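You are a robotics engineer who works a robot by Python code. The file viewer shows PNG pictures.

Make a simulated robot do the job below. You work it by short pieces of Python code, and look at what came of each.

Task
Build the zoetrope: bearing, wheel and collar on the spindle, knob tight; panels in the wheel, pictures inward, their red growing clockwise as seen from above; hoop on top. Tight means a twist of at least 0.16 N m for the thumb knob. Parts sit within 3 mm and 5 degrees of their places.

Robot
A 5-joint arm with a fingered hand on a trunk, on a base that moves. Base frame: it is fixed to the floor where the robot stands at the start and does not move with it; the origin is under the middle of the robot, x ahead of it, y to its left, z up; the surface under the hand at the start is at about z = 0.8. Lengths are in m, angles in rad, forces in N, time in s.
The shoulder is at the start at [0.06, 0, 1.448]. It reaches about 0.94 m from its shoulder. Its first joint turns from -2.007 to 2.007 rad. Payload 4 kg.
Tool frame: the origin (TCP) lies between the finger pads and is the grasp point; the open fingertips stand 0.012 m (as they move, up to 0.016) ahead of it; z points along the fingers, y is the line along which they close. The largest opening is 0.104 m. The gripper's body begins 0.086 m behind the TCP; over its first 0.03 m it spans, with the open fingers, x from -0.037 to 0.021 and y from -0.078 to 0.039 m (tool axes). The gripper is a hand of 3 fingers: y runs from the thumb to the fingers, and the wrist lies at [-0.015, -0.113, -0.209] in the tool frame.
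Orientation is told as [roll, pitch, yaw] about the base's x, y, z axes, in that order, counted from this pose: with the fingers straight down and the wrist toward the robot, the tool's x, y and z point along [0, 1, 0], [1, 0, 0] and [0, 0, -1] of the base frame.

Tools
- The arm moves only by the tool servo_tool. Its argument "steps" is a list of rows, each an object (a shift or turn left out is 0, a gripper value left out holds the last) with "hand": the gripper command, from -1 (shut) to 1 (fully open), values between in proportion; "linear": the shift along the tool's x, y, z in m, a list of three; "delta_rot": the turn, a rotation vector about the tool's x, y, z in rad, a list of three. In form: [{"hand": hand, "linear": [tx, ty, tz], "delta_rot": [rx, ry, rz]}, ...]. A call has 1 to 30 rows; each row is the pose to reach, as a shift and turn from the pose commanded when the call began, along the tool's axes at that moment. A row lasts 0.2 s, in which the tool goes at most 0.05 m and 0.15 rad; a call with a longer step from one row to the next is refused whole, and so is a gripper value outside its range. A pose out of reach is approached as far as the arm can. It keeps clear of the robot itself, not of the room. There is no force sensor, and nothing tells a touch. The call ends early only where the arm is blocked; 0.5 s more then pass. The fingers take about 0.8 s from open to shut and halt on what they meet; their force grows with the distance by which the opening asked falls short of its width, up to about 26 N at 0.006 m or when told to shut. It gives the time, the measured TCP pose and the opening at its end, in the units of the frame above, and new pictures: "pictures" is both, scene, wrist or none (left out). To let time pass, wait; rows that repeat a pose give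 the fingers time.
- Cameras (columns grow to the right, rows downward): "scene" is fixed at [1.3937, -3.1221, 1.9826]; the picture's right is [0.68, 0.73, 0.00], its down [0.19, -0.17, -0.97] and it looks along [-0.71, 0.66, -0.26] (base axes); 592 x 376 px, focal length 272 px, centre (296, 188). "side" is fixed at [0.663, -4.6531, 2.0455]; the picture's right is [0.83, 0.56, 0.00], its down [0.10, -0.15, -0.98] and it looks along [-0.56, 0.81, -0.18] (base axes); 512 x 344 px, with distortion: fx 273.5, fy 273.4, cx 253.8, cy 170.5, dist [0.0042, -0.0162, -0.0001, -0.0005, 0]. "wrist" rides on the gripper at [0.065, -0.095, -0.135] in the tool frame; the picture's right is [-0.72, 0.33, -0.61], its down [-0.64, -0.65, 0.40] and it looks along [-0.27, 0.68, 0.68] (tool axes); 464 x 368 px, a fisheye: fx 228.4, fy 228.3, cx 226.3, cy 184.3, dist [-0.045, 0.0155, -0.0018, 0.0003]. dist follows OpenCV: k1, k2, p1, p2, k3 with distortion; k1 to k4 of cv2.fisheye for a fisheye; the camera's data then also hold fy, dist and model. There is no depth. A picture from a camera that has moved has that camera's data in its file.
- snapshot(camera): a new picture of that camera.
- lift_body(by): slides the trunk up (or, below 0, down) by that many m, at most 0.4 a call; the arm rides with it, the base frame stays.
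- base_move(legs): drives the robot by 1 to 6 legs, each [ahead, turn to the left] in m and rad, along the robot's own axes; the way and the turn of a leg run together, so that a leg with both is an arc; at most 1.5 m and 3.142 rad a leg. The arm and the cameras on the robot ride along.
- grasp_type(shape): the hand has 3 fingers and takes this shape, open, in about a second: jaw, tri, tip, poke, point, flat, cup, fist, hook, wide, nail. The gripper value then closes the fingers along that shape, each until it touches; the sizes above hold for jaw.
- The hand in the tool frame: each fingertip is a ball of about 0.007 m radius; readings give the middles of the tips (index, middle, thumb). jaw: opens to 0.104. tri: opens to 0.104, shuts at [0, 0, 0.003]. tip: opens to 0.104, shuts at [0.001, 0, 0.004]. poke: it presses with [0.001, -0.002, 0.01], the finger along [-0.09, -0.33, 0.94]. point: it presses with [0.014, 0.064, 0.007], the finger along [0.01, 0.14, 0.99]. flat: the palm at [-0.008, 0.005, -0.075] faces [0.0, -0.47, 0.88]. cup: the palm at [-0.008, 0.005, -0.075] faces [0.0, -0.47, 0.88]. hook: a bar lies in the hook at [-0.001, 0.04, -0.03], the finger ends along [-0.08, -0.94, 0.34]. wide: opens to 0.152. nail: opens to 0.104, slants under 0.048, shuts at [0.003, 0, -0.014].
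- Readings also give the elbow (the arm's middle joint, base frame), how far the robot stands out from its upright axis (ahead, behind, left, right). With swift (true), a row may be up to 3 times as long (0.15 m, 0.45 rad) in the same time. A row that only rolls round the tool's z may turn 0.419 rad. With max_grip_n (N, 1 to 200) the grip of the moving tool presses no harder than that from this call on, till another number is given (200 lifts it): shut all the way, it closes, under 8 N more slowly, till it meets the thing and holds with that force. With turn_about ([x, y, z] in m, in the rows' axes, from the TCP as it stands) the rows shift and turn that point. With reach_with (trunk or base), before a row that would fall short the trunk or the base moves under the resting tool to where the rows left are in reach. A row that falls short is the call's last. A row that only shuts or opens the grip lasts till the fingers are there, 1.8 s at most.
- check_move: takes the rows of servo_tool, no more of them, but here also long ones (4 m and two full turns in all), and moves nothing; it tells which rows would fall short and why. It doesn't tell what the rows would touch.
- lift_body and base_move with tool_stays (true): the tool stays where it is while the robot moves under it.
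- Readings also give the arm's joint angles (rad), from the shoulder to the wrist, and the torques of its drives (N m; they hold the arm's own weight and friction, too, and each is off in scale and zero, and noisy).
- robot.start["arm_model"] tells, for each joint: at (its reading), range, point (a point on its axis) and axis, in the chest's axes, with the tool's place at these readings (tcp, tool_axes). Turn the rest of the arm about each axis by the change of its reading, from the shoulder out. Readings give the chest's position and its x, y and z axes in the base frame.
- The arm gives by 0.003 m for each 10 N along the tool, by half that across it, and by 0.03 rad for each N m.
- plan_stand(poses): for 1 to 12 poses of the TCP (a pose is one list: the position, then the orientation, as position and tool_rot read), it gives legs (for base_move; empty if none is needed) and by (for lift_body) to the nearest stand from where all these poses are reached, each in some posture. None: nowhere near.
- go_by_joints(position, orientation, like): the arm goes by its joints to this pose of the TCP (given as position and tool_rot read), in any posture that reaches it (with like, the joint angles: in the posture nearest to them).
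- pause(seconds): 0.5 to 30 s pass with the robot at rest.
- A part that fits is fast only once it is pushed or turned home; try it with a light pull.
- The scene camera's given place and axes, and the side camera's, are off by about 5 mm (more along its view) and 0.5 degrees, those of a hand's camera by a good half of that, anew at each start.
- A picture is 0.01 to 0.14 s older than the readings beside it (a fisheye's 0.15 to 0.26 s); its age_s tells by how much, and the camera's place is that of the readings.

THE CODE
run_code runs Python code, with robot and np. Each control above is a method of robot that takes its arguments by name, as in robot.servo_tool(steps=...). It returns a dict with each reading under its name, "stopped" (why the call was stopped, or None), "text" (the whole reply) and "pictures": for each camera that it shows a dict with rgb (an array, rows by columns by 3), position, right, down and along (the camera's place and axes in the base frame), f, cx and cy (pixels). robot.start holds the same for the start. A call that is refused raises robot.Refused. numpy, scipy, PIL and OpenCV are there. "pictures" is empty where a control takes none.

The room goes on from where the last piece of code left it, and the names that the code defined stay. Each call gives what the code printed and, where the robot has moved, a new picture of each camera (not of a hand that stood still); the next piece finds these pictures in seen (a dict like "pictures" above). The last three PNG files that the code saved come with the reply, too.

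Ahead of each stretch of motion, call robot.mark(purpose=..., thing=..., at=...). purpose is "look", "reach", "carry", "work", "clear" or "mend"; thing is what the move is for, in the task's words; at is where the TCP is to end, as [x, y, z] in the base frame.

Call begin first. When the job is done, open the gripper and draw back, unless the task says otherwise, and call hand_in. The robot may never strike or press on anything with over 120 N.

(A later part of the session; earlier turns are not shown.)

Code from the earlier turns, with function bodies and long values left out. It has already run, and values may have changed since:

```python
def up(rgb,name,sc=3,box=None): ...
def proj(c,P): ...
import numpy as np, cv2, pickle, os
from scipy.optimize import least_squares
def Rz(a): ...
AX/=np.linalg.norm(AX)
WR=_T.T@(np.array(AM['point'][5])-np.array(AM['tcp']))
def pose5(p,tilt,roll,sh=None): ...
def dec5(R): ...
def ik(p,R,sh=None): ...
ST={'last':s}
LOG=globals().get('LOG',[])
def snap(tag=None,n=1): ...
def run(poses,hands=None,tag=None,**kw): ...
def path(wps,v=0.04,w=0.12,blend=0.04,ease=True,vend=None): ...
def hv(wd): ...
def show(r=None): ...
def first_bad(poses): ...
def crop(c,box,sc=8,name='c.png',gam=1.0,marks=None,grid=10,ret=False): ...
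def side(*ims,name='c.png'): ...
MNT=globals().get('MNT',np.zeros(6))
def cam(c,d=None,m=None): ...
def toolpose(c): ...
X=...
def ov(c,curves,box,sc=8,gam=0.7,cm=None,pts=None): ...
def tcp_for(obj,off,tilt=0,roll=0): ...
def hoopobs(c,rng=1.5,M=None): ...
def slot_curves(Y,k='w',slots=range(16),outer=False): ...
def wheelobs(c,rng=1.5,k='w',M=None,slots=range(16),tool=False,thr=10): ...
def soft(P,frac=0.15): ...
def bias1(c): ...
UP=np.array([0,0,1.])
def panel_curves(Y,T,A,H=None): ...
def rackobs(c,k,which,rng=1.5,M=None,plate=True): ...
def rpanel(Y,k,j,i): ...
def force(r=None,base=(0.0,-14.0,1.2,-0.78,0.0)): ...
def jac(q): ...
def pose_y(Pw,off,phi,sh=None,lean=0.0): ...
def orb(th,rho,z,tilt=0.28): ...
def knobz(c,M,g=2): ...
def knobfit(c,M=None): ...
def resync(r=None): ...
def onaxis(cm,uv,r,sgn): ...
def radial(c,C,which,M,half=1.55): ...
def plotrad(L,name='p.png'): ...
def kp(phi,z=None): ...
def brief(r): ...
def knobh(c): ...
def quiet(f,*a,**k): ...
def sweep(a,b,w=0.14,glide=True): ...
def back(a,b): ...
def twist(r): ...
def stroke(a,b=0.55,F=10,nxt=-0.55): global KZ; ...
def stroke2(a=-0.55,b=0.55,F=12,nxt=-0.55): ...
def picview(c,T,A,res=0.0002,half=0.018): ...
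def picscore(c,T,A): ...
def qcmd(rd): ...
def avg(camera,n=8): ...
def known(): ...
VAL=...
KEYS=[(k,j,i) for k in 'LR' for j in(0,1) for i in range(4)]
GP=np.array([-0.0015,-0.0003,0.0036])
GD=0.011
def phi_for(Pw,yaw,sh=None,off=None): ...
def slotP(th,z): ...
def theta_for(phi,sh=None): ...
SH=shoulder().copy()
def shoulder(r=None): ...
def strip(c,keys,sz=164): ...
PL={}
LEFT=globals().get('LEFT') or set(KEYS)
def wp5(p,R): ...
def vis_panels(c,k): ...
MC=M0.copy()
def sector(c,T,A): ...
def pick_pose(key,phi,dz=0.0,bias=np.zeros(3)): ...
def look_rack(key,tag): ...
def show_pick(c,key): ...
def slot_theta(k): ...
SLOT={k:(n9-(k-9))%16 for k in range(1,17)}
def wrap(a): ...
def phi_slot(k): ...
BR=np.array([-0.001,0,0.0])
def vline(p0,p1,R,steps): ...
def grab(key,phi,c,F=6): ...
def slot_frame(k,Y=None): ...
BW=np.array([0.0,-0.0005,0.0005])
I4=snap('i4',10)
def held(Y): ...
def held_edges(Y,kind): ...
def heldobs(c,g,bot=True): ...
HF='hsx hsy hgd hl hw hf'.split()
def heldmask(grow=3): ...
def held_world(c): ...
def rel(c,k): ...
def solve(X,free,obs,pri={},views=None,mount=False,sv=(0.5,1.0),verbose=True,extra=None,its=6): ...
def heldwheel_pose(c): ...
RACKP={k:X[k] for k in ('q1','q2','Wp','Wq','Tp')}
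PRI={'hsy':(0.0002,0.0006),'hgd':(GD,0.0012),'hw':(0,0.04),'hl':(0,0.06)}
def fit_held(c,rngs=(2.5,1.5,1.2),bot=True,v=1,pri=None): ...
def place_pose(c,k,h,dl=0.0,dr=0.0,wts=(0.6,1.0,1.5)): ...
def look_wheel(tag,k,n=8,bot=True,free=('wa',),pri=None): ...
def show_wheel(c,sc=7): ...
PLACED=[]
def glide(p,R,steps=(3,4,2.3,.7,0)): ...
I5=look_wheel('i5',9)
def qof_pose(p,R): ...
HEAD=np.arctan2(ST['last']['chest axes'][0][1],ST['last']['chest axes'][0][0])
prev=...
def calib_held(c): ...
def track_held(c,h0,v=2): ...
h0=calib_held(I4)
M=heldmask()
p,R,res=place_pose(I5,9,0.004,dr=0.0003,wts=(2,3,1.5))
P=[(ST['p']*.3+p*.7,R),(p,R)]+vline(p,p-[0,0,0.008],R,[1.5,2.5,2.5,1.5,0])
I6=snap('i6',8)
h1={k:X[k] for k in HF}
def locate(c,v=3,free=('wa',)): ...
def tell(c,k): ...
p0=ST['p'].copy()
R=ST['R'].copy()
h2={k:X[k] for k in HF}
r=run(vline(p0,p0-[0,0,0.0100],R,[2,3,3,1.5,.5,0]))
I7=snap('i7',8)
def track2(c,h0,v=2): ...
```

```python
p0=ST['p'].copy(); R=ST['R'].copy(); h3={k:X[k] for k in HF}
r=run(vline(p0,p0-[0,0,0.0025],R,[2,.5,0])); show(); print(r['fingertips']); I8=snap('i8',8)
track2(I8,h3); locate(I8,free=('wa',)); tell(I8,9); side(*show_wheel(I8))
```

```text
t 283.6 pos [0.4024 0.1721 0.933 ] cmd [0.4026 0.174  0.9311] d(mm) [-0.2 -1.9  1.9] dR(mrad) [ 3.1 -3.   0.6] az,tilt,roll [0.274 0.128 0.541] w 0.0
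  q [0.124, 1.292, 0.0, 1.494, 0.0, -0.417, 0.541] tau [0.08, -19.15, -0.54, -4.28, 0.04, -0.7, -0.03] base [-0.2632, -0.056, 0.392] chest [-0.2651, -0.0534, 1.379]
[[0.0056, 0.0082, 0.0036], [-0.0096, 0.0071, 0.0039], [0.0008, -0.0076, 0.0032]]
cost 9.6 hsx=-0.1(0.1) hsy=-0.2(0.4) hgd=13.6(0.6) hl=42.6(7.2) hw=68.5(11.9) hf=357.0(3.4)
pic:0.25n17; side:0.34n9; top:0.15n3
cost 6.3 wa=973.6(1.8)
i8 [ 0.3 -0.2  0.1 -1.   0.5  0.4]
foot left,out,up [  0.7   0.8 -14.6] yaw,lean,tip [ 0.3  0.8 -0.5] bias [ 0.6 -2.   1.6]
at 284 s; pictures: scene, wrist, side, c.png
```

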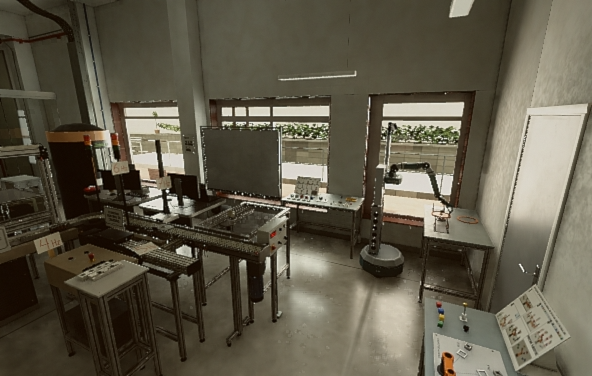

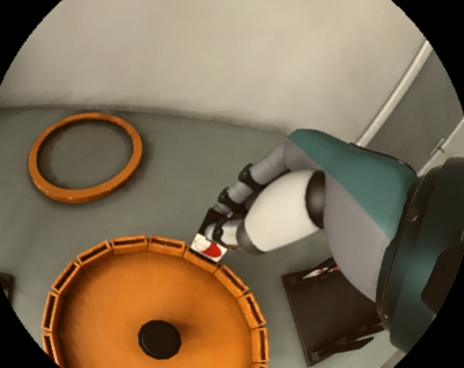

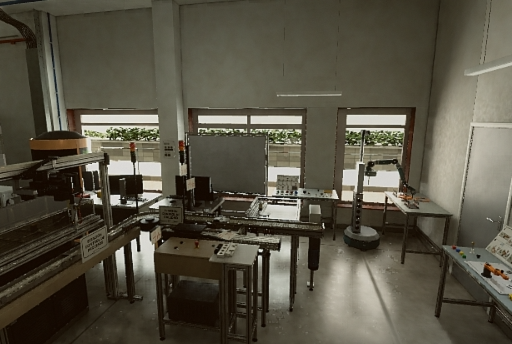

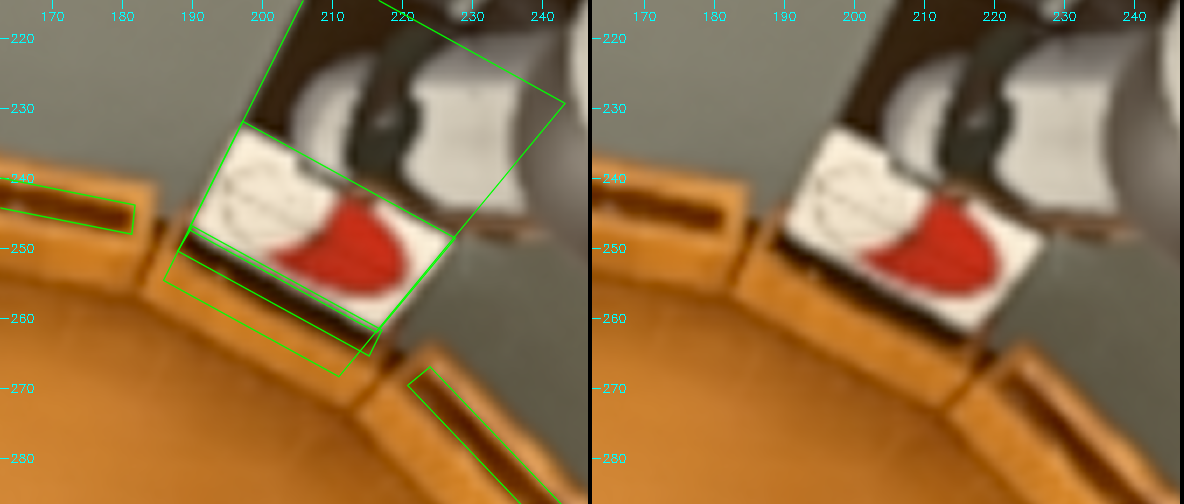

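```python
PLACED.append(9)
def alpha_now(): return (np.degrees(slot_theta(16))+360)%360     # wheel angle in the plan's terms
def drag_rows(dth,b,dz=0.0008,follow=1.0,w=0.105):
    p0,R0_=ST['p'].copy(),ST['R'].copy(); Pw0=p0+R0_@GP; C=np.array([X['sx'],X['sy'],0])-b*[1,1,0]; n0=R0_@held(X)[1][:,1]; nt=R0_.T@n0
    n=max(2,int(np.ceil(abs(dth)*1.2/w))); st=np.r_[0.4,np.ones(n-1),0.5,0.12]; us=np.cumsum(st)/st.sum(); x=np.array(dec5(R0_)[1:]); out=[]
    for u in us:
        Pw=C+Rz(dth*u)@(Pw0-C)+UP*dz*min(1,u*5); nn=Rz(dth*u*follow)@n0
        def mk(x): p=tcp_for(Pw,GP,*x); return p,pose5(p,*x)[0]
        x=least_squares(lambda x:mk(x)[1]@nt-nn,x,diff_step=1e-4).x; out.append(mk(x))
    return out
print(alpha_now()); dth=np.radians(242.8-alpha_now()); P=drag_rows(dth,np.array([0.0006,-0.0012,0]))
print(len(P),dec5(P[-1][1]),first_bad(P))
robot.mark(purpose='work',thing='wheel',at=[float(v) for v in P[-1][0]])
wa0=X['wa']; r=run([(ST['p'].copy(),ST['R'].copy())]+P+[P[-1]],[-1]*(len(P)+2),max_grip_n=1.5); show(); print(r['fingertips']); I9=snap('i9',8)
X['wa']=wa0+dth; T,A=held(X)
p,R=toolpose(I9); side(ov(I9,slot_curves(X),(120,170,270,300),5,gam=.75),crop(I9,(120,170,270,300),5,gam=.75,ret=True))
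```

```text
190.78594775410886
13 (np.float64(0.45495454221132736), np.float64(0.048499182495404636), np.float64(-0.4175142615952158)) (None, None)
t 286.7 pos [0.3796 0.2578 0.9322] cmd [0.379  0.259  0.9311] d(mm) [ 0.6 -1.2  1.1] dR(mrad) [ 2.7  0.7 -2.7] az,tilt,roll [ 0.456  0.049 -0.413] w 0.0
  q [-0.059, 1.297, 0.0, 1.368, 0.0, -0.22, -0.414] tau [-0.63, -19.65, -0.82, -5.25, 0.0, -0.68, -0.02] base [-0.2632, -0.056, 0.392] chest [-0.2651, -0.0533, 1.3789]
[[0.0056, 0.0092, 0.005], [-0.0117, 0.0072, 0.0044], [0.0002, -0.0083, 0.0034]]
at 287 s; pictures: scene, wrist, side, c.png
```

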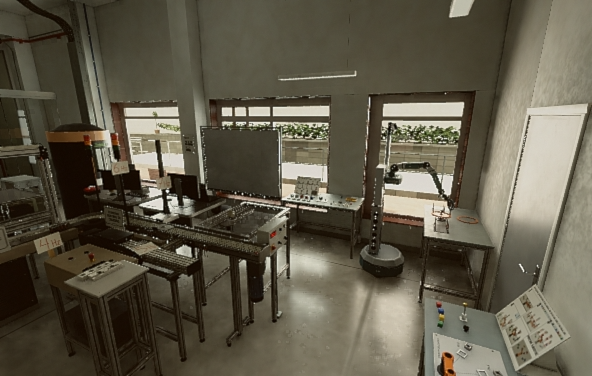

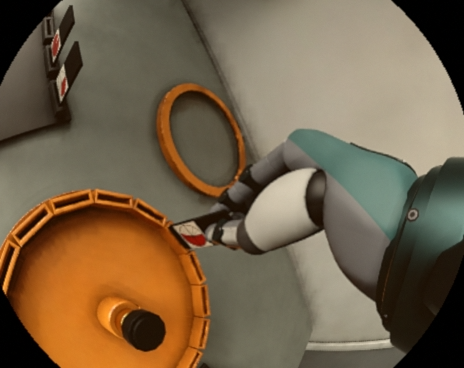

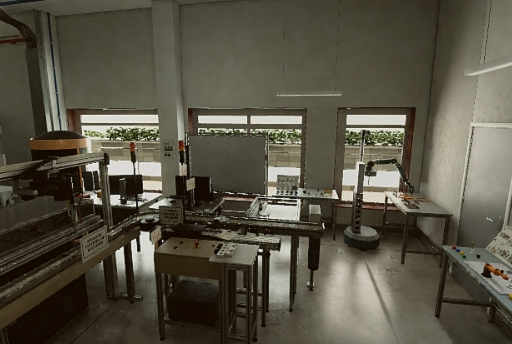

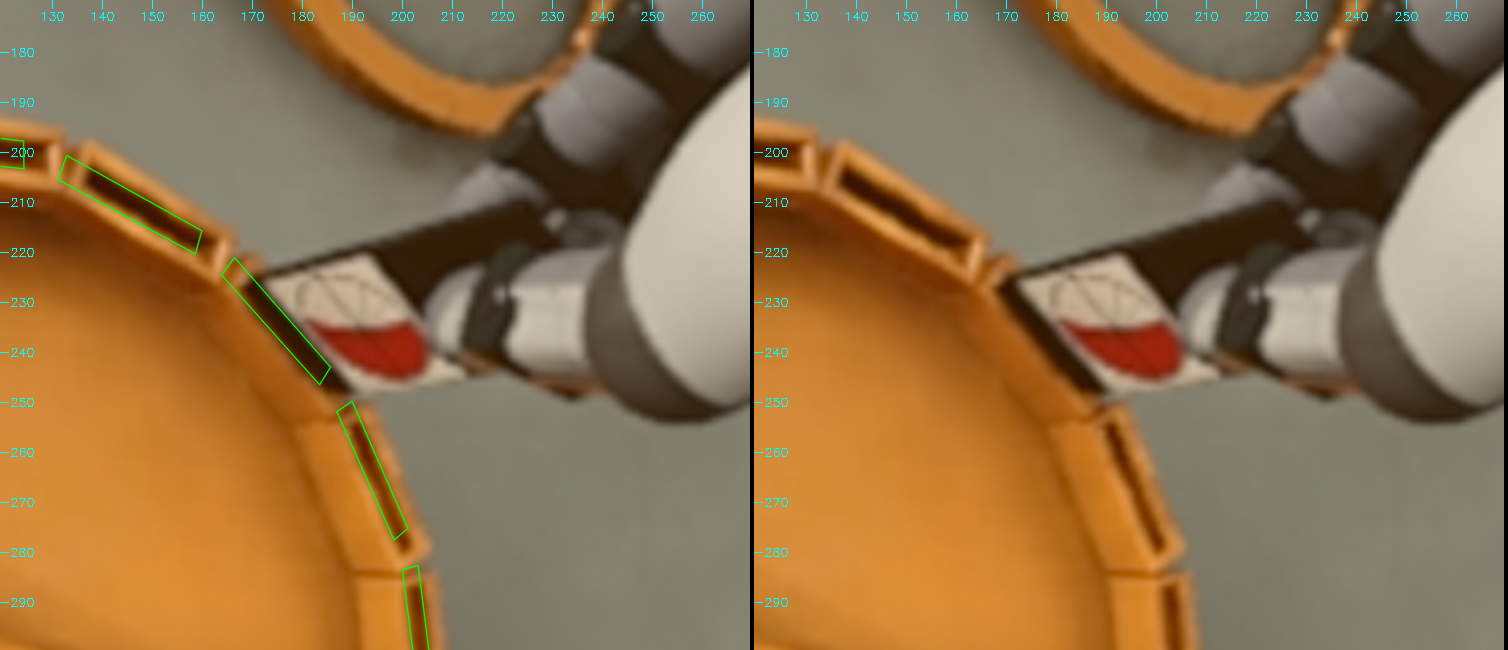

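```python
import inspect
names=['run','path','soft','vline','glide','wp5','first_bad','hv','show','note','resync','snap','pose5','pose_y','tcp_for','dec5','ik','phi_for','phi_slot','slot_theta','slotP','slot_frame','alpha_now','pick_pose','look_rack','show_pick','grab','sector','calib_held','track_held','track2','fit_held','held','heldmask','locate','rel','tell','place_pose','show_wheel','drag_rows','solve','cobs','eobs','wheelobs','hoopobs','rackobs','rpanel','panel_curves','pic_edges','sil_edges','slot_curves','cam','tcam','toolpose','bias1','proj','hit','tri','circ','crop','ov','side','up','rect','picview','quiet','avg']
ok=0
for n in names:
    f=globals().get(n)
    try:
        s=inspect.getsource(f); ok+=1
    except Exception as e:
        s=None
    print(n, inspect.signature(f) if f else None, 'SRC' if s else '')
print(ok)
print(X)
print(PL); print(SLOT); print(LEFT, PLACED, KEYS); print(ST.keys())
```

```text
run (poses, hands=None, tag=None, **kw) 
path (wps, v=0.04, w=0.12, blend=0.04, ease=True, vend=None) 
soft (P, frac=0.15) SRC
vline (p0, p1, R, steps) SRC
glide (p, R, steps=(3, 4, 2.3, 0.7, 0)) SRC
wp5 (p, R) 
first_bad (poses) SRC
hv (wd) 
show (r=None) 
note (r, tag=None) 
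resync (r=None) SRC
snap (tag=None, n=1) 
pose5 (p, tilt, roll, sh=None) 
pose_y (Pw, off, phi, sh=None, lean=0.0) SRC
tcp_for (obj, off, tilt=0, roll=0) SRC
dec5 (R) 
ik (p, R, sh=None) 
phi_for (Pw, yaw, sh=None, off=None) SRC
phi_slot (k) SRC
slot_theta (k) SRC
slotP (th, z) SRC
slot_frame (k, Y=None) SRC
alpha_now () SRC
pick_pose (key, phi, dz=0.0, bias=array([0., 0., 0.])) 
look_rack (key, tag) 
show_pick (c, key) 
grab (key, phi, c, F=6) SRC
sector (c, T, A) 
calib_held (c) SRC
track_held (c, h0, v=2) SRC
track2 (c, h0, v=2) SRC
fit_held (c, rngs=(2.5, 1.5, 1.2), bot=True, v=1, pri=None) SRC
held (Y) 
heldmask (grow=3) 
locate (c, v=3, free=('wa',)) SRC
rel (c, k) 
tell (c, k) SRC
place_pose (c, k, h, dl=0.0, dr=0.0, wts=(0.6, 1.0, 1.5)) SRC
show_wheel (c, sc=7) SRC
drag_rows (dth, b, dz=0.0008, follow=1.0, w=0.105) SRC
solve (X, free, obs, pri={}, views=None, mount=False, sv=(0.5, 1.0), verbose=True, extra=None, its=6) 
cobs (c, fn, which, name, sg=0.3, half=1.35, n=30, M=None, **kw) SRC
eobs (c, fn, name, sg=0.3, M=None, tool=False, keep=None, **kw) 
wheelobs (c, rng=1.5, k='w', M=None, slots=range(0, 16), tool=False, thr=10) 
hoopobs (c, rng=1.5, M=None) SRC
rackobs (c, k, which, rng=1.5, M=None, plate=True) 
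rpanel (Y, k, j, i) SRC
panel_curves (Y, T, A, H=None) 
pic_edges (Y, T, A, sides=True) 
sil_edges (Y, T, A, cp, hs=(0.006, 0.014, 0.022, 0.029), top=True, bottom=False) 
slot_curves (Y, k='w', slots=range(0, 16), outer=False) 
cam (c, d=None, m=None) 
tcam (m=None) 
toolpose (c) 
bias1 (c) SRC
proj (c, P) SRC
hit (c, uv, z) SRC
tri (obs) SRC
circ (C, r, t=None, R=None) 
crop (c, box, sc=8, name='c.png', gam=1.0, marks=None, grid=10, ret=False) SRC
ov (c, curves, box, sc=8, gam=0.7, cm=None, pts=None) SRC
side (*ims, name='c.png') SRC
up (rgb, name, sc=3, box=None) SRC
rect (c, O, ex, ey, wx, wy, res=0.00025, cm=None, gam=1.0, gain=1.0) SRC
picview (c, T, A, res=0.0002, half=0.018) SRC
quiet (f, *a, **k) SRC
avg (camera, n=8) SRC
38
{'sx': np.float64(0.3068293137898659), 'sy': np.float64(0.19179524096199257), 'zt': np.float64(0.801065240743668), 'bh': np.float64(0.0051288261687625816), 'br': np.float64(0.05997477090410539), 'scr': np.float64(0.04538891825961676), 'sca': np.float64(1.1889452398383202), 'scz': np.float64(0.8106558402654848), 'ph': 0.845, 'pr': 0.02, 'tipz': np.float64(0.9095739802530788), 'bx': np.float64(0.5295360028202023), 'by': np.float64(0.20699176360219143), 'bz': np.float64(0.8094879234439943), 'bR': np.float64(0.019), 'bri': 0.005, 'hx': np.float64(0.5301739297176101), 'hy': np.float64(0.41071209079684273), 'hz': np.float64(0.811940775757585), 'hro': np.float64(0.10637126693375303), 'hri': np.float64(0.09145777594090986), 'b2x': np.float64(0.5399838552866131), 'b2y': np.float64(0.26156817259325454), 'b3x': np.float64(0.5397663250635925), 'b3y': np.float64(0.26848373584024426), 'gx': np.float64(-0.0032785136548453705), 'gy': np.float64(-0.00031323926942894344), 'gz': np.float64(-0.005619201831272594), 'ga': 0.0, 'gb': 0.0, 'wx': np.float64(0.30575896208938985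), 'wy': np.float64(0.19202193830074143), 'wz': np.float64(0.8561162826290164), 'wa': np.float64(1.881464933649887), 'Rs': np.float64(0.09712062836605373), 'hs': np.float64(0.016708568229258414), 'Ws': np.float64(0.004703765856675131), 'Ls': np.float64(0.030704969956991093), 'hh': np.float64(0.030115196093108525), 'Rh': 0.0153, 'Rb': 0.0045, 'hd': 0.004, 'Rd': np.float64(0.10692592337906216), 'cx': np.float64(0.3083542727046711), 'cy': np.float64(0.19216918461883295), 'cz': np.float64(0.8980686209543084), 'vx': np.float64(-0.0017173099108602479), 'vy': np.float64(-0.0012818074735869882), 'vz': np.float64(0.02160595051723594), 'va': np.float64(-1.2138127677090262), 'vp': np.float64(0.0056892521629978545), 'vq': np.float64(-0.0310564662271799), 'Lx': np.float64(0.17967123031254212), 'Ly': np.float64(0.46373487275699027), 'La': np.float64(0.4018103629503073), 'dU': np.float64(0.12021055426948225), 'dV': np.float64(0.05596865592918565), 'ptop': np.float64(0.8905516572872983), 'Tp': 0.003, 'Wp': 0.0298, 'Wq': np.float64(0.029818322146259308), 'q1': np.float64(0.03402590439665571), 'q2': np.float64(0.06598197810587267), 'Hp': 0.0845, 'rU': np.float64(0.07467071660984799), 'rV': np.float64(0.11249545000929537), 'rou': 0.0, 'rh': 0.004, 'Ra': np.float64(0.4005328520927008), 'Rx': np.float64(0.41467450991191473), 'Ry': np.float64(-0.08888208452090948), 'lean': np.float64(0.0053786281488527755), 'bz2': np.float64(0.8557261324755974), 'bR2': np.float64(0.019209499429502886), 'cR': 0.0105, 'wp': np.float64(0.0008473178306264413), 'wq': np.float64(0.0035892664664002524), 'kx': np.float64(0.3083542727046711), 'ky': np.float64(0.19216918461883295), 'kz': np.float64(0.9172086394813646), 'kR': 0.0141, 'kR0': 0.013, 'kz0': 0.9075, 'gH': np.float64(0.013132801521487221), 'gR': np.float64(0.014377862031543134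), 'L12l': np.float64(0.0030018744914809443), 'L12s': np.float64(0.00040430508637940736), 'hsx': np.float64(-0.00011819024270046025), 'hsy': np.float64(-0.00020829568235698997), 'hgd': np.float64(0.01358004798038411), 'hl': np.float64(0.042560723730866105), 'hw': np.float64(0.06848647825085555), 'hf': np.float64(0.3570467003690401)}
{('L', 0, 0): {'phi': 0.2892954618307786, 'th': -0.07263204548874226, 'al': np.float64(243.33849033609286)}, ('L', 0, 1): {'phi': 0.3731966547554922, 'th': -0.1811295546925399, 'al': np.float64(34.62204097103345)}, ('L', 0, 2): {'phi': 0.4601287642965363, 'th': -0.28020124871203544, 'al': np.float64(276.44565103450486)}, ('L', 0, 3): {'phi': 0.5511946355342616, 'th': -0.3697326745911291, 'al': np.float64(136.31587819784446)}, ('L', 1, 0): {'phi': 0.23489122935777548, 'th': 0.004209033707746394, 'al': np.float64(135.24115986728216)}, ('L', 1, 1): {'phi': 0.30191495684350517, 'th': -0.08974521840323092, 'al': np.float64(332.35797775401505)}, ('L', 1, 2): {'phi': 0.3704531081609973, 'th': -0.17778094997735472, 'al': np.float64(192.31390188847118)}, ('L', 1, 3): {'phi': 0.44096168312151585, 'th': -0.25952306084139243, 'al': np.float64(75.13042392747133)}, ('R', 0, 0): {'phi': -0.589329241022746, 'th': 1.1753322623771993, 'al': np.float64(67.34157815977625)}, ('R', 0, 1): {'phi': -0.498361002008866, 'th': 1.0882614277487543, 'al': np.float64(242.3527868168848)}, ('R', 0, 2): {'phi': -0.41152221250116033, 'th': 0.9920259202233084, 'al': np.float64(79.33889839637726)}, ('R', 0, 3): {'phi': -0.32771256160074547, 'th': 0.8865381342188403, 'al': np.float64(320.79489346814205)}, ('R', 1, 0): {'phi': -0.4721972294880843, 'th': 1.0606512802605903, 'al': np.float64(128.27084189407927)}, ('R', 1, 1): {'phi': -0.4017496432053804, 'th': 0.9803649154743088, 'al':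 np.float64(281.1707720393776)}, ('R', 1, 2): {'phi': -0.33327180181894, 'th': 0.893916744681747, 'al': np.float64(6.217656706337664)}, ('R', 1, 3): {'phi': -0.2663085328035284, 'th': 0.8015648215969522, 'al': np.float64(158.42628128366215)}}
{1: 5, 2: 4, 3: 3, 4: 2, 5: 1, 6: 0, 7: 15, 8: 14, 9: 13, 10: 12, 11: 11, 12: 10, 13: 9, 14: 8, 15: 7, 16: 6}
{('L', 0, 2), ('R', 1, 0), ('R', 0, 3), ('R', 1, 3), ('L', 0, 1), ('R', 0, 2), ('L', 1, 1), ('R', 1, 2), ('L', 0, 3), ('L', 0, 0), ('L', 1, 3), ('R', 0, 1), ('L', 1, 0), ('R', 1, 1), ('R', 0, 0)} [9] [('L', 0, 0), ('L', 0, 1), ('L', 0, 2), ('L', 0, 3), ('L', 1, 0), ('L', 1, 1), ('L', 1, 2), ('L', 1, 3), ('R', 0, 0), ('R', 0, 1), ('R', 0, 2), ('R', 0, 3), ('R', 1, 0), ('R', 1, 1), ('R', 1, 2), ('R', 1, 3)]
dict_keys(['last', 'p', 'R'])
at 287 s; pictures: none, as the robot has not moved
```

```python
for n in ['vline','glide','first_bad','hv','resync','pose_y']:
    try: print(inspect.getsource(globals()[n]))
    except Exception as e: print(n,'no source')
print(alpha_now(), GP, GD, BR, BW, HF, PRI)
c=snap('I9b',6); X['wa']-=0.04
locate(c,v=3); print(alpha_now())
a,b=show_wheel(c); side(a,b)
up(c['rgb'],'d.png',2)
```

```text
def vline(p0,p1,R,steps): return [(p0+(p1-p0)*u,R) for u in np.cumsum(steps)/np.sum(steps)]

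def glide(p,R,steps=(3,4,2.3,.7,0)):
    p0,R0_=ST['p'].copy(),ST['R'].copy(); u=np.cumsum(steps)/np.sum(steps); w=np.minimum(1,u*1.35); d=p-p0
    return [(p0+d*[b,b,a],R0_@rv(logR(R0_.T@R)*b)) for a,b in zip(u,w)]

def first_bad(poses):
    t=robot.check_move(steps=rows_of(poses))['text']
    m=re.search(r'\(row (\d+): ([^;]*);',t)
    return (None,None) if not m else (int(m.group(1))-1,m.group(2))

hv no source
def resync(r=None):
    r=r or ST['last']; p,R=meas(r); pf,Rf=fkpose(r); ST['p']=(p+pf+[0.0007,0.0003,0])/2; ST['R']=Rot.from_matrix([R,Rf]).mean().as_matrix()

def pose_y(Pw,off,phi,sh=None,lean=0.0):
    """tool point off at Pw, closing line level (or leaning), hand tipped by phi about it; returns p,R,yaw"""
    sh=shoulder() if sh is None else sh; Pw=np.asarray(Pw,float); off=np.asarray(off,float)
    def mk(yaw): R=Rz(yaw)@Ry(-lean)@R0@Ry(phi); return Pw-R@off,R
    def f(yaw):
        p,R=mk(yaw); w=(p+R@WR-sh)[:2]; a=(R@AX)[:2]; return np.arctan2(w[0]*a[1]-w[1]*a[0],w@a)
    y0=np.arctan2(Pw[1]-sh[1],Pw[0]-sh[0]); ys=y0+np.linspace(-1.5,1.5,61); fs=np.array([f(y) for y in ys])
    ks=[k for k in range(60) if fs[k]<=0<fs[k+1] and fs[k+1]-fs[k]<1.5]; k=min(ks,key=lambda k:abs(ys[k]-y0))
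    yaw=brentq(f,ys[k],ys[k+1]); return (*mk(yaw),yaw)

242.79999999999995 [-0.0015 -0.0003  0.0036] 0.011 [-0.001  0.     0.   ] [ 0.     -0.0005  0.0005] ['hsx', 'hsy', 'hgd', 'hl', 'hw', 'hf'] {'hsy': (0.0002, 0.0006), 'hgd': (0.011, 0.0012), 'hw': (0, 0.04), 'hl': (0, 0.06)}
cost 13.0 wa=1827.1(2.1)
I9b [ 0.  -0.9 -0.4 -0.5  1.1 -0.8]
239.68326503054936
at 287 s; pictures: c.png, d.png
```

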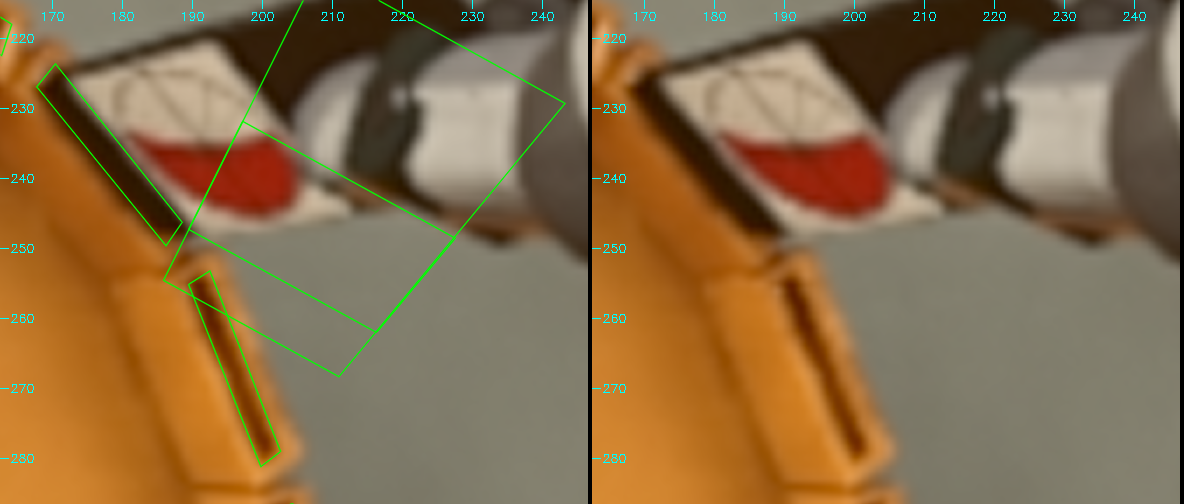

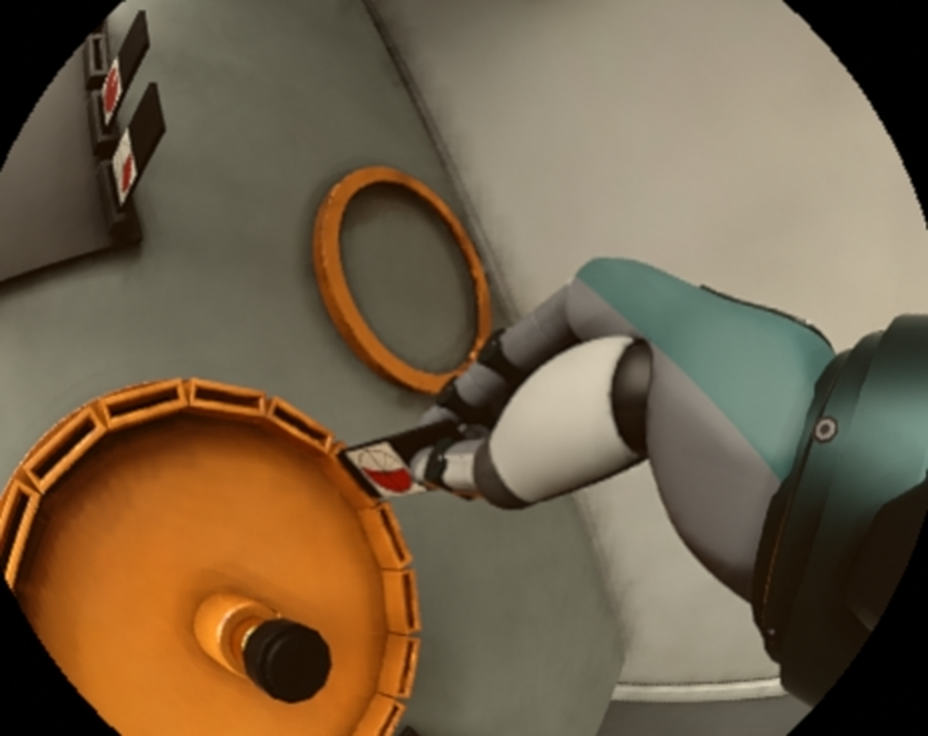

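```python
print(MNT, WR, AX)
def handpts():
    P=[]
    for x in (-0.037,0.021):
        for y in (-0.078,-0.02,0.039):
            for z in (-0.086,-0.116): P.append((x,y,z,0.0))
    P+= [(0.065,-0.095,-0.135,0.03),(-0.015,-0.113,-0.209,0.055),(-0.01,-0.07,-0.16,0.05)]
    for x in (-0.028,0.024):
        for y in (-0.045,0.045): P.append((x,y,-0.05,0.0))
    return np.array(P)
HP=handpts()
def clr_ring(p,R,top=0.945):
    W=p+HP[:,:3]@R.T; d=np.maximum(np.hypot(W[:,0]-X['sx'],W[:,1]-X['sy'])-0.1,0); h=np.maximum(W[:,2]-top,0)
    return (np.hypot(d,h)-HP[:,3]).min()
for key in KEYS:
    p,R=pick_pose(key,PL[key]['phi']); W=p+HP[:,:3]@R.T
    print(key,VAL[key],np.round(p,3),np.round(dec5(R),2),'clear ring %.0f mm'%(clr_ring(p,R)*1e3),'lowest %.3f'%(W[:,2]-HP[:,3]).min())
print(dec5(ST['R']),ST['p'],hv(0.022),ST['last']['opening'] if 'opening' in ST['last'] else ST['last'].keys())
import dis; dis.dis(path)
```

```text
LOAD_GLOBAL              4 (np)
                LOAD_ATTR               45 (diff + NULL|self)
                LOAD_FAST               31 (g)
                CALL                     1
                LOAD_CONST               6 (0.5)
                LOAD_FAST               32 (vv)
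                LOAD_CONST               4 (1)
                LOAD_CONST              10 (None)
                BINARY_SLICE
                LOAD_FAST               32 (vv)
                LOAD_CONST              10 (None)
                LOAD_CONST               8 (-1)
                BINARY_SLICE
                BINARY_OP                0 (+)
                BINARY_OP                5 (*)
                BINARY_OP               11 (/)
                CALL                     1
                BUILD_TUPLE              2
                BINARY_SUBSCR
                STORE_FAST              33 (T)
                LOAD_GLOBAL             25 (max + NULL)
                LOAD_CONST               4 (1)
                LOAD_GLOBAL             47 (int + NULL)
                LOAD_GLOBAL              4 (np)
                LOAD_ATTR               49 (ceil + NULL|self)
                LOAD_FAST               33 (T)
                LOAD_CONST               8 (-1)
                BINARY_SUBSCR
                CALL                     1
                CALL                     1
                CALL                     2
                STORE_FAST              34 (n)
                LOAD_GLOBAL              4 (np)
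                LOAD_ATTR               51 (interp + NULL|self)
                LOAD_GLOBAL              4 (np)
                LOAD_ATTR               29 (linspace + NULL|self)
                LOAD_CONST               3 (0)
                LOAD_FAST               33 (T)
                LOAD_CONST               8 (-1)
                BINARY_SUBSCR
                LOAD_FAST               34 (n)
                LOAD_CONST               4 (1)
                BINARY_OP                0 (+)
                CALL                     3
                LOAD_CONST               4 (1)
                LOAD_CONST              10 (None)
                BINARY_SLICE
                LOAD_FAST               33 (T)
                LOAD_FAST               31 (g)
                CALL                     3
                STORE_FAST              35 (ss)
                JUMP_FORWARD            75 (to L25)

  51   L24:     LOAD_GLOBAL             25 (max + NULL)
                LOAD_CONST               4 (1)
                LOAD_GLOBAL             47 (int + NULL)
                LOAD_GLOBAL              4 (np)
                LOAD_ATTR               49 (ceil + NULL|self)
                LOAD_FAST               28 (L)
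                LOAD_FAST                1 (v)
                BINARY_OP               11 (/)
                LOAD_CONST              18 (1e-06)
                BINARY_OP               10 (-)
                CALL                     1
                CALL                     1
                CALL                     2
                STORE_FAST              34 (n)
                LOAD_GLOBAL              4 (np)
                LOAD_ATTR               29 (linspace + NULL|self)
                LOAD_CONST               3 (0)
                LOAD_FAST               28 (L)
                LOAD_FAST               34 (n)
                LOAD_CONST               4 (1)
                BINARY_OP                0 (+)
                CALL                     3
                LOAD_CONST               4 (1)
                LOAD_CONST              10 (None)
                BINARY_SLICE
                STORE_FAST              35 (ss)

  52   L25:     BUILD_LIST               0
                STORE_FAST              36 (out)

  53            LOAD_FAST               35 (ss)
                GET_ITER
       L26:     FOR_ITER               129 (to L31)
                STORE_FAST              37 (s_)

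  54            LOAD_GLOBAL              4 (np)
                LOAD_ATTR               31 (array + NULL|self)
                LOAD_GLOBAL             13 (range + NULL)
                LOAD_CONST              19 (5)
                CALL                     1
                GET_ITER
                LOAD_FAST_AND_CLEAR     38 (j)
                SWAP                     2
       L27:     BUILD_LIST               0
                SWAP                     2
                GET_ITER
       L28:     FOR_ITER                33 (to L29)
                STORE_FAST              38 (j)
                LOAD_GLOBAL              4 (np)
                LOAD_ATTR               51 (interp + NULL|self)
                LOAD_FAST               37 (s_)
                LOAD_FAST               27 (S)
                LOAD_FAST               14 (pts)
                LOAD_CONST              10 (None)
                LOAD_CONST              10 (None)
                BUILD_SLICE              2
                LOAD_FAST               38 (j)
                BUILD_TUPLE              2
                BINARY_SUBSCR
                CALL                     3
                LIST_APPEND              2
                JUMP_BACKWARD           35 (to L28)
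       L29:     END_FOR
                POP_TOP
       L30:     SWAP                     2
                STORE_FAST              38 (j)
                CALL                     1
                STORE_FAST              24 (x)
                LOAD_FAST               36 (out)
                LOAD_ATTR               53 (append + NULL|self)
                LOAD_FAST               24 (x)
                LOAD_CONST              10 (None)
                LOAD_CONST              13 (3)
                BINARY_SLICE
                LOAD_GLOBAL             33 (pose5 + NULL)
                LOAD_FAST               24 (x)
                LOAD_CONST              10 (None)
                LOAD_CONST              13 (3)
                BINARY_SLICE
                LOAD_FAST               24 (x)
                LOAD_CONST              13 (3)
                BINARY_SUBSCR
                LOAD_FAST                9 (K)
                BINARY_OP               11 (/)
                LOAD_FAST               24 (x)
                LOAD_CONST              14 (4)
                BINARY_SUBSCR
                LOAD_FAST                9 (K)
                BINARY_OP               11 (/)
                CALL                     3
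                LOAD_CONST               3 (0)
                BINARY_SUBSCR
                BUILD_TUPLE              2
                CALL                     1
                POP_TOP
                JUMP_BACKWARD          131 (to L26)

  53   L31:     END_FOR
                POP_TOP

  55            LOAD_FAST               36 (out)
                RETURN_VALUE

  --   L32:     SWAP                     2
                POP_TOP

  34            SWAP                     4
                STORE_FAST              12 (b)
                STORE_FAST              11 (a)
                STORE_FAST              10 (p)
                RERAISE                  0

  --   L33:     SWAP                     2
                POP_TOP

  41            SWAP                     2
                STORE_FAST              23 (u)
                RERAISE                  0

  --   L34:     SWAP                     2
                POP_TOP

  43            SWAP                     2
                STORE_FAST              24 (x)
                RERAISE                  0

  --   L35:     SWAP                     2
                POP_TOP

  44            SWAP                     2
                STORE_FAST              15 (i)
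                RERAISE                  0

  --   L36:     SWAP                     2
                POP_TOP

  54            SWAP                     2
                STORE_FAST              38 (j)
                RERAISE                  0
ExceptionTable:
  L1 to L4 -> L32 [5]
  L8 to L11 -> L33 [4]
  L13 to L16 -> L34 [2]
  L17 to L20 -> L35 [4]
  L27 to L30 -> L36 [5]
at 287 s; pictures: none, as the robot has not moved
```

```python
for key in KEYS:
    p,R=pick_pose(key,PL[key]['phi']); W=p+HP[:,:3]@R.T
    print(key,VAL[key],np.round(p,3),np.round(dec5(R),2),'clear ring %.0f mm'%(clr_ring(p,R)*1e3),'lowest %.3f'%(W[:,2]-HP[:,3]).min())
print(dec5(ST['R']),ST['p'],hv(0.022),[k for k in ST['last']])
print(ST['last']['text'])
print(SH, MNT)
for k in (8,11): print(k,phi_slot(k))
for key in [('R',0,1),('L',0,0)]:
    T,A=rpanel(X,*key); ph=phi_slot(VAL[key]); print(key,ph,np.degrees(pose_y(T-UP*GD,GP,ph)[2]-0.401))
```

```text
('L', 0, 0) 11 [0.158 0.364 0.883] [0.76 0.05 0.46] clear ring 60 mm lowest 0.923
('L', 0, 1) 2 [0.136 0.415 0.883] [0.85 0.09 0.58] clear ring 103 mm lowest 0.920
('L', 0, 2) 13 [0.114 0.466 0.883] [0.93 0.13 0.69] clear ring 147 mm lowest 0.916
('L', 0, 3) 7 [0.092 0.517 0.883] [1.01 0.18 0.8 ] clear ring 184 mm lowest 0.911
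('L', 1, 0) 6 [0.268 0.411 0.883] [0.7  0.04 0.38] clear ring 64 mm lowest 0.926
('L', 1, 1) 15 [0.246 0.462 0.883] [0.78 0.06 0.48] clear ring 96 mm lowest 0.923
('L', 1, 2) 9 [0.225 0.514 0.883] [0.85 0.09 0.57] clear ring 132 mm lowest 0.920
('L', 1, 3) 4 [0.203 0.565 0.883] [0.92 0.12 0.67] clear ring 169 mm lowest 0.917
('R', 0, 0) 16 [ 0.391 -0.186  0.882] [-0.23  0.2  -0.84] clear ring 172 mm lowest 0.910
('R', 0, 1) 8 [ 0.37  -0.135  0.882] [-0.16  0.15 -0.74] clear ring 134 mm lowest 0.914
('R', 0, 2) 1 [ 0.348 -0.084  0.882] [-0.08  0.1  -0.63] clear ring 102 mm lowest 0.918
('R', 0, 3) 12 [ 0.326 -0.032  0.882] [-0.    0.07 -0.51] clear ring 70 mm lowest 0.922
('R', 1, 0) 3 [ 0.502 -0.14   0.882] [-0.14  0.13 -0.7 ] clear ring 138 mm lowest 0.916
('R', 1, 1) 10 [ 0.48  -0.088  0.882] [-0.08  0.1  -0.61] clear ring 93 mm lowest 0.919
('R', 1, 2) 14 [ 0.459 -0.037  0.882] [-0.01  0.07 -0.52] clear ring 53 mm lowest 0.922
('R', 1, 3) 5 [0.437 0.014 0.883] [ 0.07  0.05 -0.43] clear ring 26 mm lowest 0.925
(np.float64(0.45495454221132736), np.float64(0.048499182495404636), np.float64(-0.4175142615952158)) [0.379  0.259  0.9311] -0.5769230769230769 ['stopped', 'text', 'clock', 'position', 'tool_rot', 'grip_width', 'shape', 'fingertips', 'joint angles', 'joint torques', 'elbow', "joints allow a turn about the tool's z of", 'trunk travel left (down, up)', 'robot x, y, heading', 'stands out', 'chest position', 'chest axes', 'pictures']
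clock: 286.7
position: [0.3796, 0.2578, 0.9322]
tool_rot: [-0.26, -0.006, 0.782]
grip_width: 0.0
shape: jaw
fingertips: [[0.0056, 0.0092, 0.005], [-0.0117, 0.0072, 0.0044], [0.0002, -0.0083, 0.0034]]
joint angles: [-0.059, 1.297, 0.0, 1.368, 0.0, -0.22, -0.414]
joint torques: [-0.63, -19.65, -0.82, -5.25, 0.0, -0.68, -0.02]
elbow: [0.0929, 0.1181, 1.4366]
joints allow a turn about the tool's z of: [0.0, 0.0]
trunk travel left (down, up): [-0.892, 0.098]
robot x, y, heading: [-0.2632, -0.056, 0.392]
stands out: [0.761, 0.286, 0.326, 0.326]
chest position: [-0.2651, -0.0533, 1.3789]
chest axes: [[0.9225, 0.3861, 0.0001], [-0.3861, 0.9225, -0.0001], [-0.0001, 0.0001, 1.0]]
[-0.2086 -0.0278  1.3785] [-0.5967 -2.4081  0.5747  5.2967  3.1725  0.4751]
8 -0.4541440970323954
11 0.3375252720953962
('R', 0, 1) -0.4541440970323954 -2.2432704697825234
('L', 0, 0) 0.3375252720953962 -3.102857847041096
at 287 s; pictures: none, as the robot has not moved
```

```python
BRK={'L':np.array([1.0,-1.3,1.0])*1e-3,'R':np.array([0.3,-0.8,0.8])*1e-3}
HOPEN=hv(0.022)
def pick_path(key,phi):
    p0=ST['p'].copy(); _,t0,r0=dec5(ST['R']); p1,R1=pick_pose(key,phi,0.02,BRK[key[0]]); _,t1,r1=dec5(R1)
    C=np.array([X['sx'],X['sy']]); us=np.linspace(0,1,60); d=np.linalg.norm((p0[:2]+us[:,None]*(p1-p0)[:2])-C,axis=1)
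    u=min(0.8,us[np.nonzero(d<0.13)[0][-1]]); zc=0.985
    a=np.r_[p0[:2],zc]; b=np.r_[(p0+(p1-p0)*u)[:2],zc]; e=p1+UP*0.045
    wps=[(a,t0,r0)]+([(b,t0+(t1-t0)*u,r0+(r1-r0)*u)] if u>0.25 else [])+[(e,t1,r1),(p1,t1,r1)]
    P=soft(path(wps,v=0.04,blend=0.03)); return P+[P[-1]]
def tipclear(P,top=0.945):
    out=[]
    for (pa,Ra),(pb,Rb) in zip(P[:-1],P[1:]):
        for u in (0,.33,.66):
            p=pa+(pb-pa)*u; W=p+np.array([[0.006,0.018,0.004],[-0.011,0.018,0.004],[0,-0.018,0.003]])@Ra.T
            if np.linalg.norm((p-P[0][0])[:2])<0.003: continue
            d=np.abs(np.hypot(W[:,0]-X['sx'],W[:,1]-X['sy'])-0.097); out.append(min((np.hypot(np.maximum(d-0.003,0),np.maximum(W[:,2]-top,0))-0.008).min(),clr_ring(p,Ra)))
    return min(out)
key=('R',0,1); k=VAL[key]; phi=phi_slot(k)
P=pick_path(key,phi); print(len(P),'clear',tipclear(P)); 
for p,R in P: print(np.round(p,3),np.round(dec5(R),2))
print(first_bad(P))
```

```text
16 clear 0.009350611412076722
[0.379 0.259 0.95 ] [ 0.45  0.05 -0.42]
[0.379 0.249 0.981] [ 0.44  0.05 -0.42]
[0.378 0.213 0.985] [ 0.39  0.06 -0.45]
[0.377 0.175 0.985] [ 0.34  0.06 -0.47]
[0.376 0.138 0.985] [ 0.28  0.07 -0.5 ]
[0.375 0.101 0.985] [ 0.22  0.08 -0.52]
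[0.374 0.064 0.981] [ 0.17  0.09 -0.55]
[0.373 0.027 0.975] [ 0.11  0.09 -0.57]
[ 0.373 -0.01   0.968] [ 0.04  0.1  -0.6 ]
[ 0.372 -0.046  0.962] [-0.02  0.11 -0.62]
[ 0.371 -0.083  0.955] [-0.08  0.11 -0.65]
[ 0.37  -0.12   0.948] [-0.14  0.12 -0.67]
[ 0.37  -0.134  0.92 ] [-0.16  0.12 -0.68]
[ 0.37  -0.134  0.904] [-0.16  0.12 -0.68]
[ 0.37  -0.134  0.901] [-0.16  0.12 -0.68]
[ 0.37  -0.134  0.901] [-0.16  0.12 -0.68]
(None, None)
at 287 s; pictures: scene, wrist, side
```

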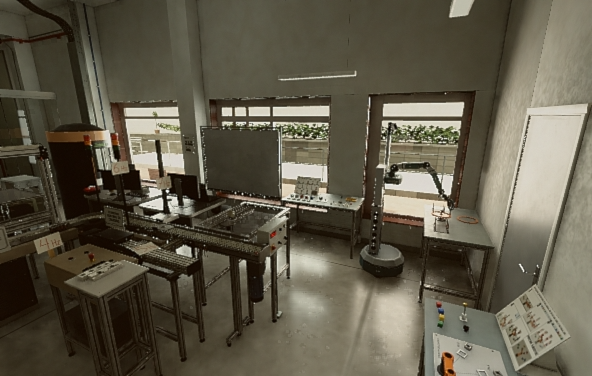

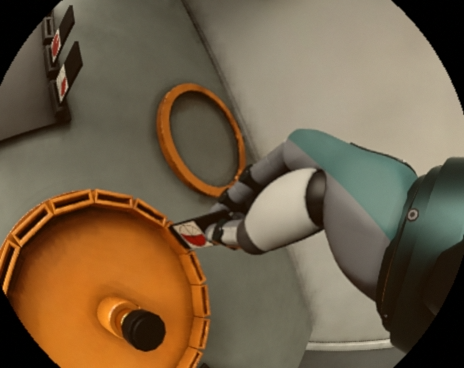

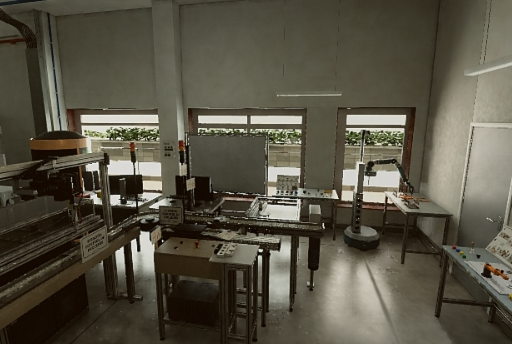

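```python
def go_pick(key,phi=None,tag=None):
    k=VAL[key]; phi=phi_slot(k) if phi is None else phi
    P=pick_path(key,phi); cl=tipclear(P); assert cl>0.004,cl
    robot.mark(purpose='clear',thing='panel',at=[float(v) for v in ST['p']+UP*0.04])
    run([(ST['p'].copy(),ST['R'].copy())],[HOPEN],max_grip_n=6)
    robot.mark(purpose='reach',thing='panel',at=[float(v) for v in pick_pose(key,phi)[0]])
    r=run(P); assert not r['stopped'],r['text']
    c=look_rack(key,tag or 'K%d'%k); return c,phi
c,phi=go_pick(key,phi)
im=show_pick(c,key); print(type(im))
if im is not None: side(*im) if isinstance(im,tuple) else side(im)
```

```text
cost 4.0 R01l=0.2(3.1) R01s=-0.0(0.7)
Rpic:0.42n6; Rsil:0.31n2
view [-0.7 -1.7  1.   0.7  0.6 -1.1] bias [-0.  -3.1  0.9] sector (6.7, '4999999400000000') expected 8
<class 'tuple'>
at 291 s; pictures: scene, wrist, side, c.png
```

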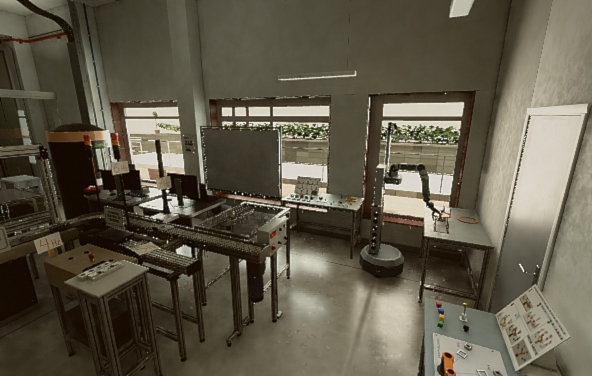

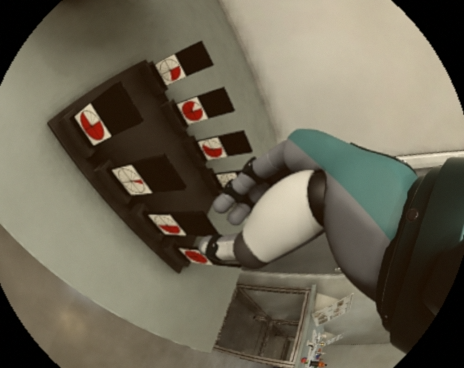

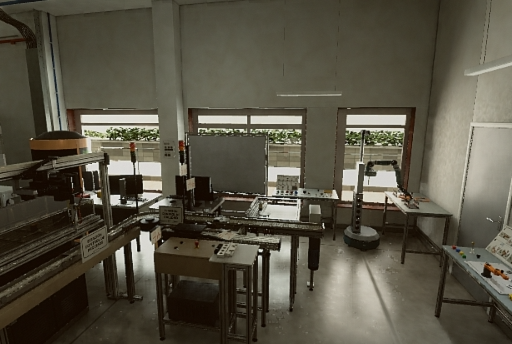

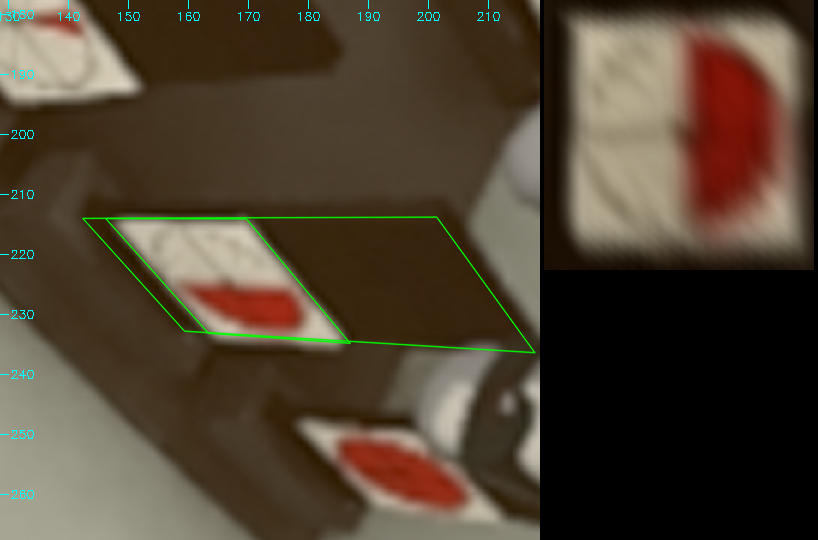

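```python
print(RACKP)
HELDP={k_:X[k_] for k_ in RACKP}; print(HELDP)
def refit_rack(c,key):
    hp={k_:X[k_] for k_ in RACKP}; X.update(RACKP); n='%s%d%d'%key
    which=[(j,i) for (r_,j,i) in LEFT if r_==key[0]]
    X[n+'l']=0.0; X[n+'s']=0.0; c['sv']=(1.5,1.5)
    for g in (3,2,1.5): solve(X,[],rackobs(c,key[0],which,g,M=MC),views=[c],verbose=2 if g==1.5 else 0)
    for g in (2.5,1.5): solve(X,[n+'l',n+'s'],rackobs(c,key[0],[key[1:]],g,M=MC,plate=False),pri={n+'l':(0,0.02),n+'s':(0,0.0007)},verbose=2 if g==1.5 else 0)
    print('view',np.round(c['d'],1),'bias',np.round(bias1(c)*1e3,1),'sector',sector(c,*rpanel(X,*key)),'expected',VAL[key])
    cur=sum([panel_curves(X,*rpanel(X,key[0],*w)) for w in which],[])
    uv=np.vstack([proj(cam(c),q) for q in cur]); lo=np.maximum(uv.min(0)-8,0); hi=np.minimum(uv.max(0)+8,[463,367])
    ims=(ov(c,cur,(*lo,*hi),3),)+tuple(show_pick(c,key)); X.update(hp); return ims
side(*refit_rack(c,key))
```

```text
{'q1': np.float64(0.033256120236441325), 'q2': np.float64(0.06415760841500298), 'Wp': np.float64(0.029453816672330376), 'Wq': np.float64(0.029663485822568777), 'Tp': np.float64(0.003440578326923486)}
{'q1': np.float64(0.03402590439665571), 'q2': np.float64(0.06598197810587267), 'Wp': 0.0298, 'Wq': np.float64(0.029818322146259308), 'Tp': 0.003}
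cost 8.9 
Rpic:0.22n42; Rsil:0.28n33; Rpl:0.40n18
K8 [-0.6 -1.8  1.4  0.6  0.6 -1. ]
cost 2.3 R01l=0.7(3.2) R01s=-0.0(0.7)
Rpic:0.22n6; Rsil:0.46n2
view [-0.6 -1.8  1.4  0.6  0.6 -1. ] bias [ 0.1 -3.2  1.3] sector (6.9, '5999999400000000') expected 8
at 291 s; pictures: c.png
```

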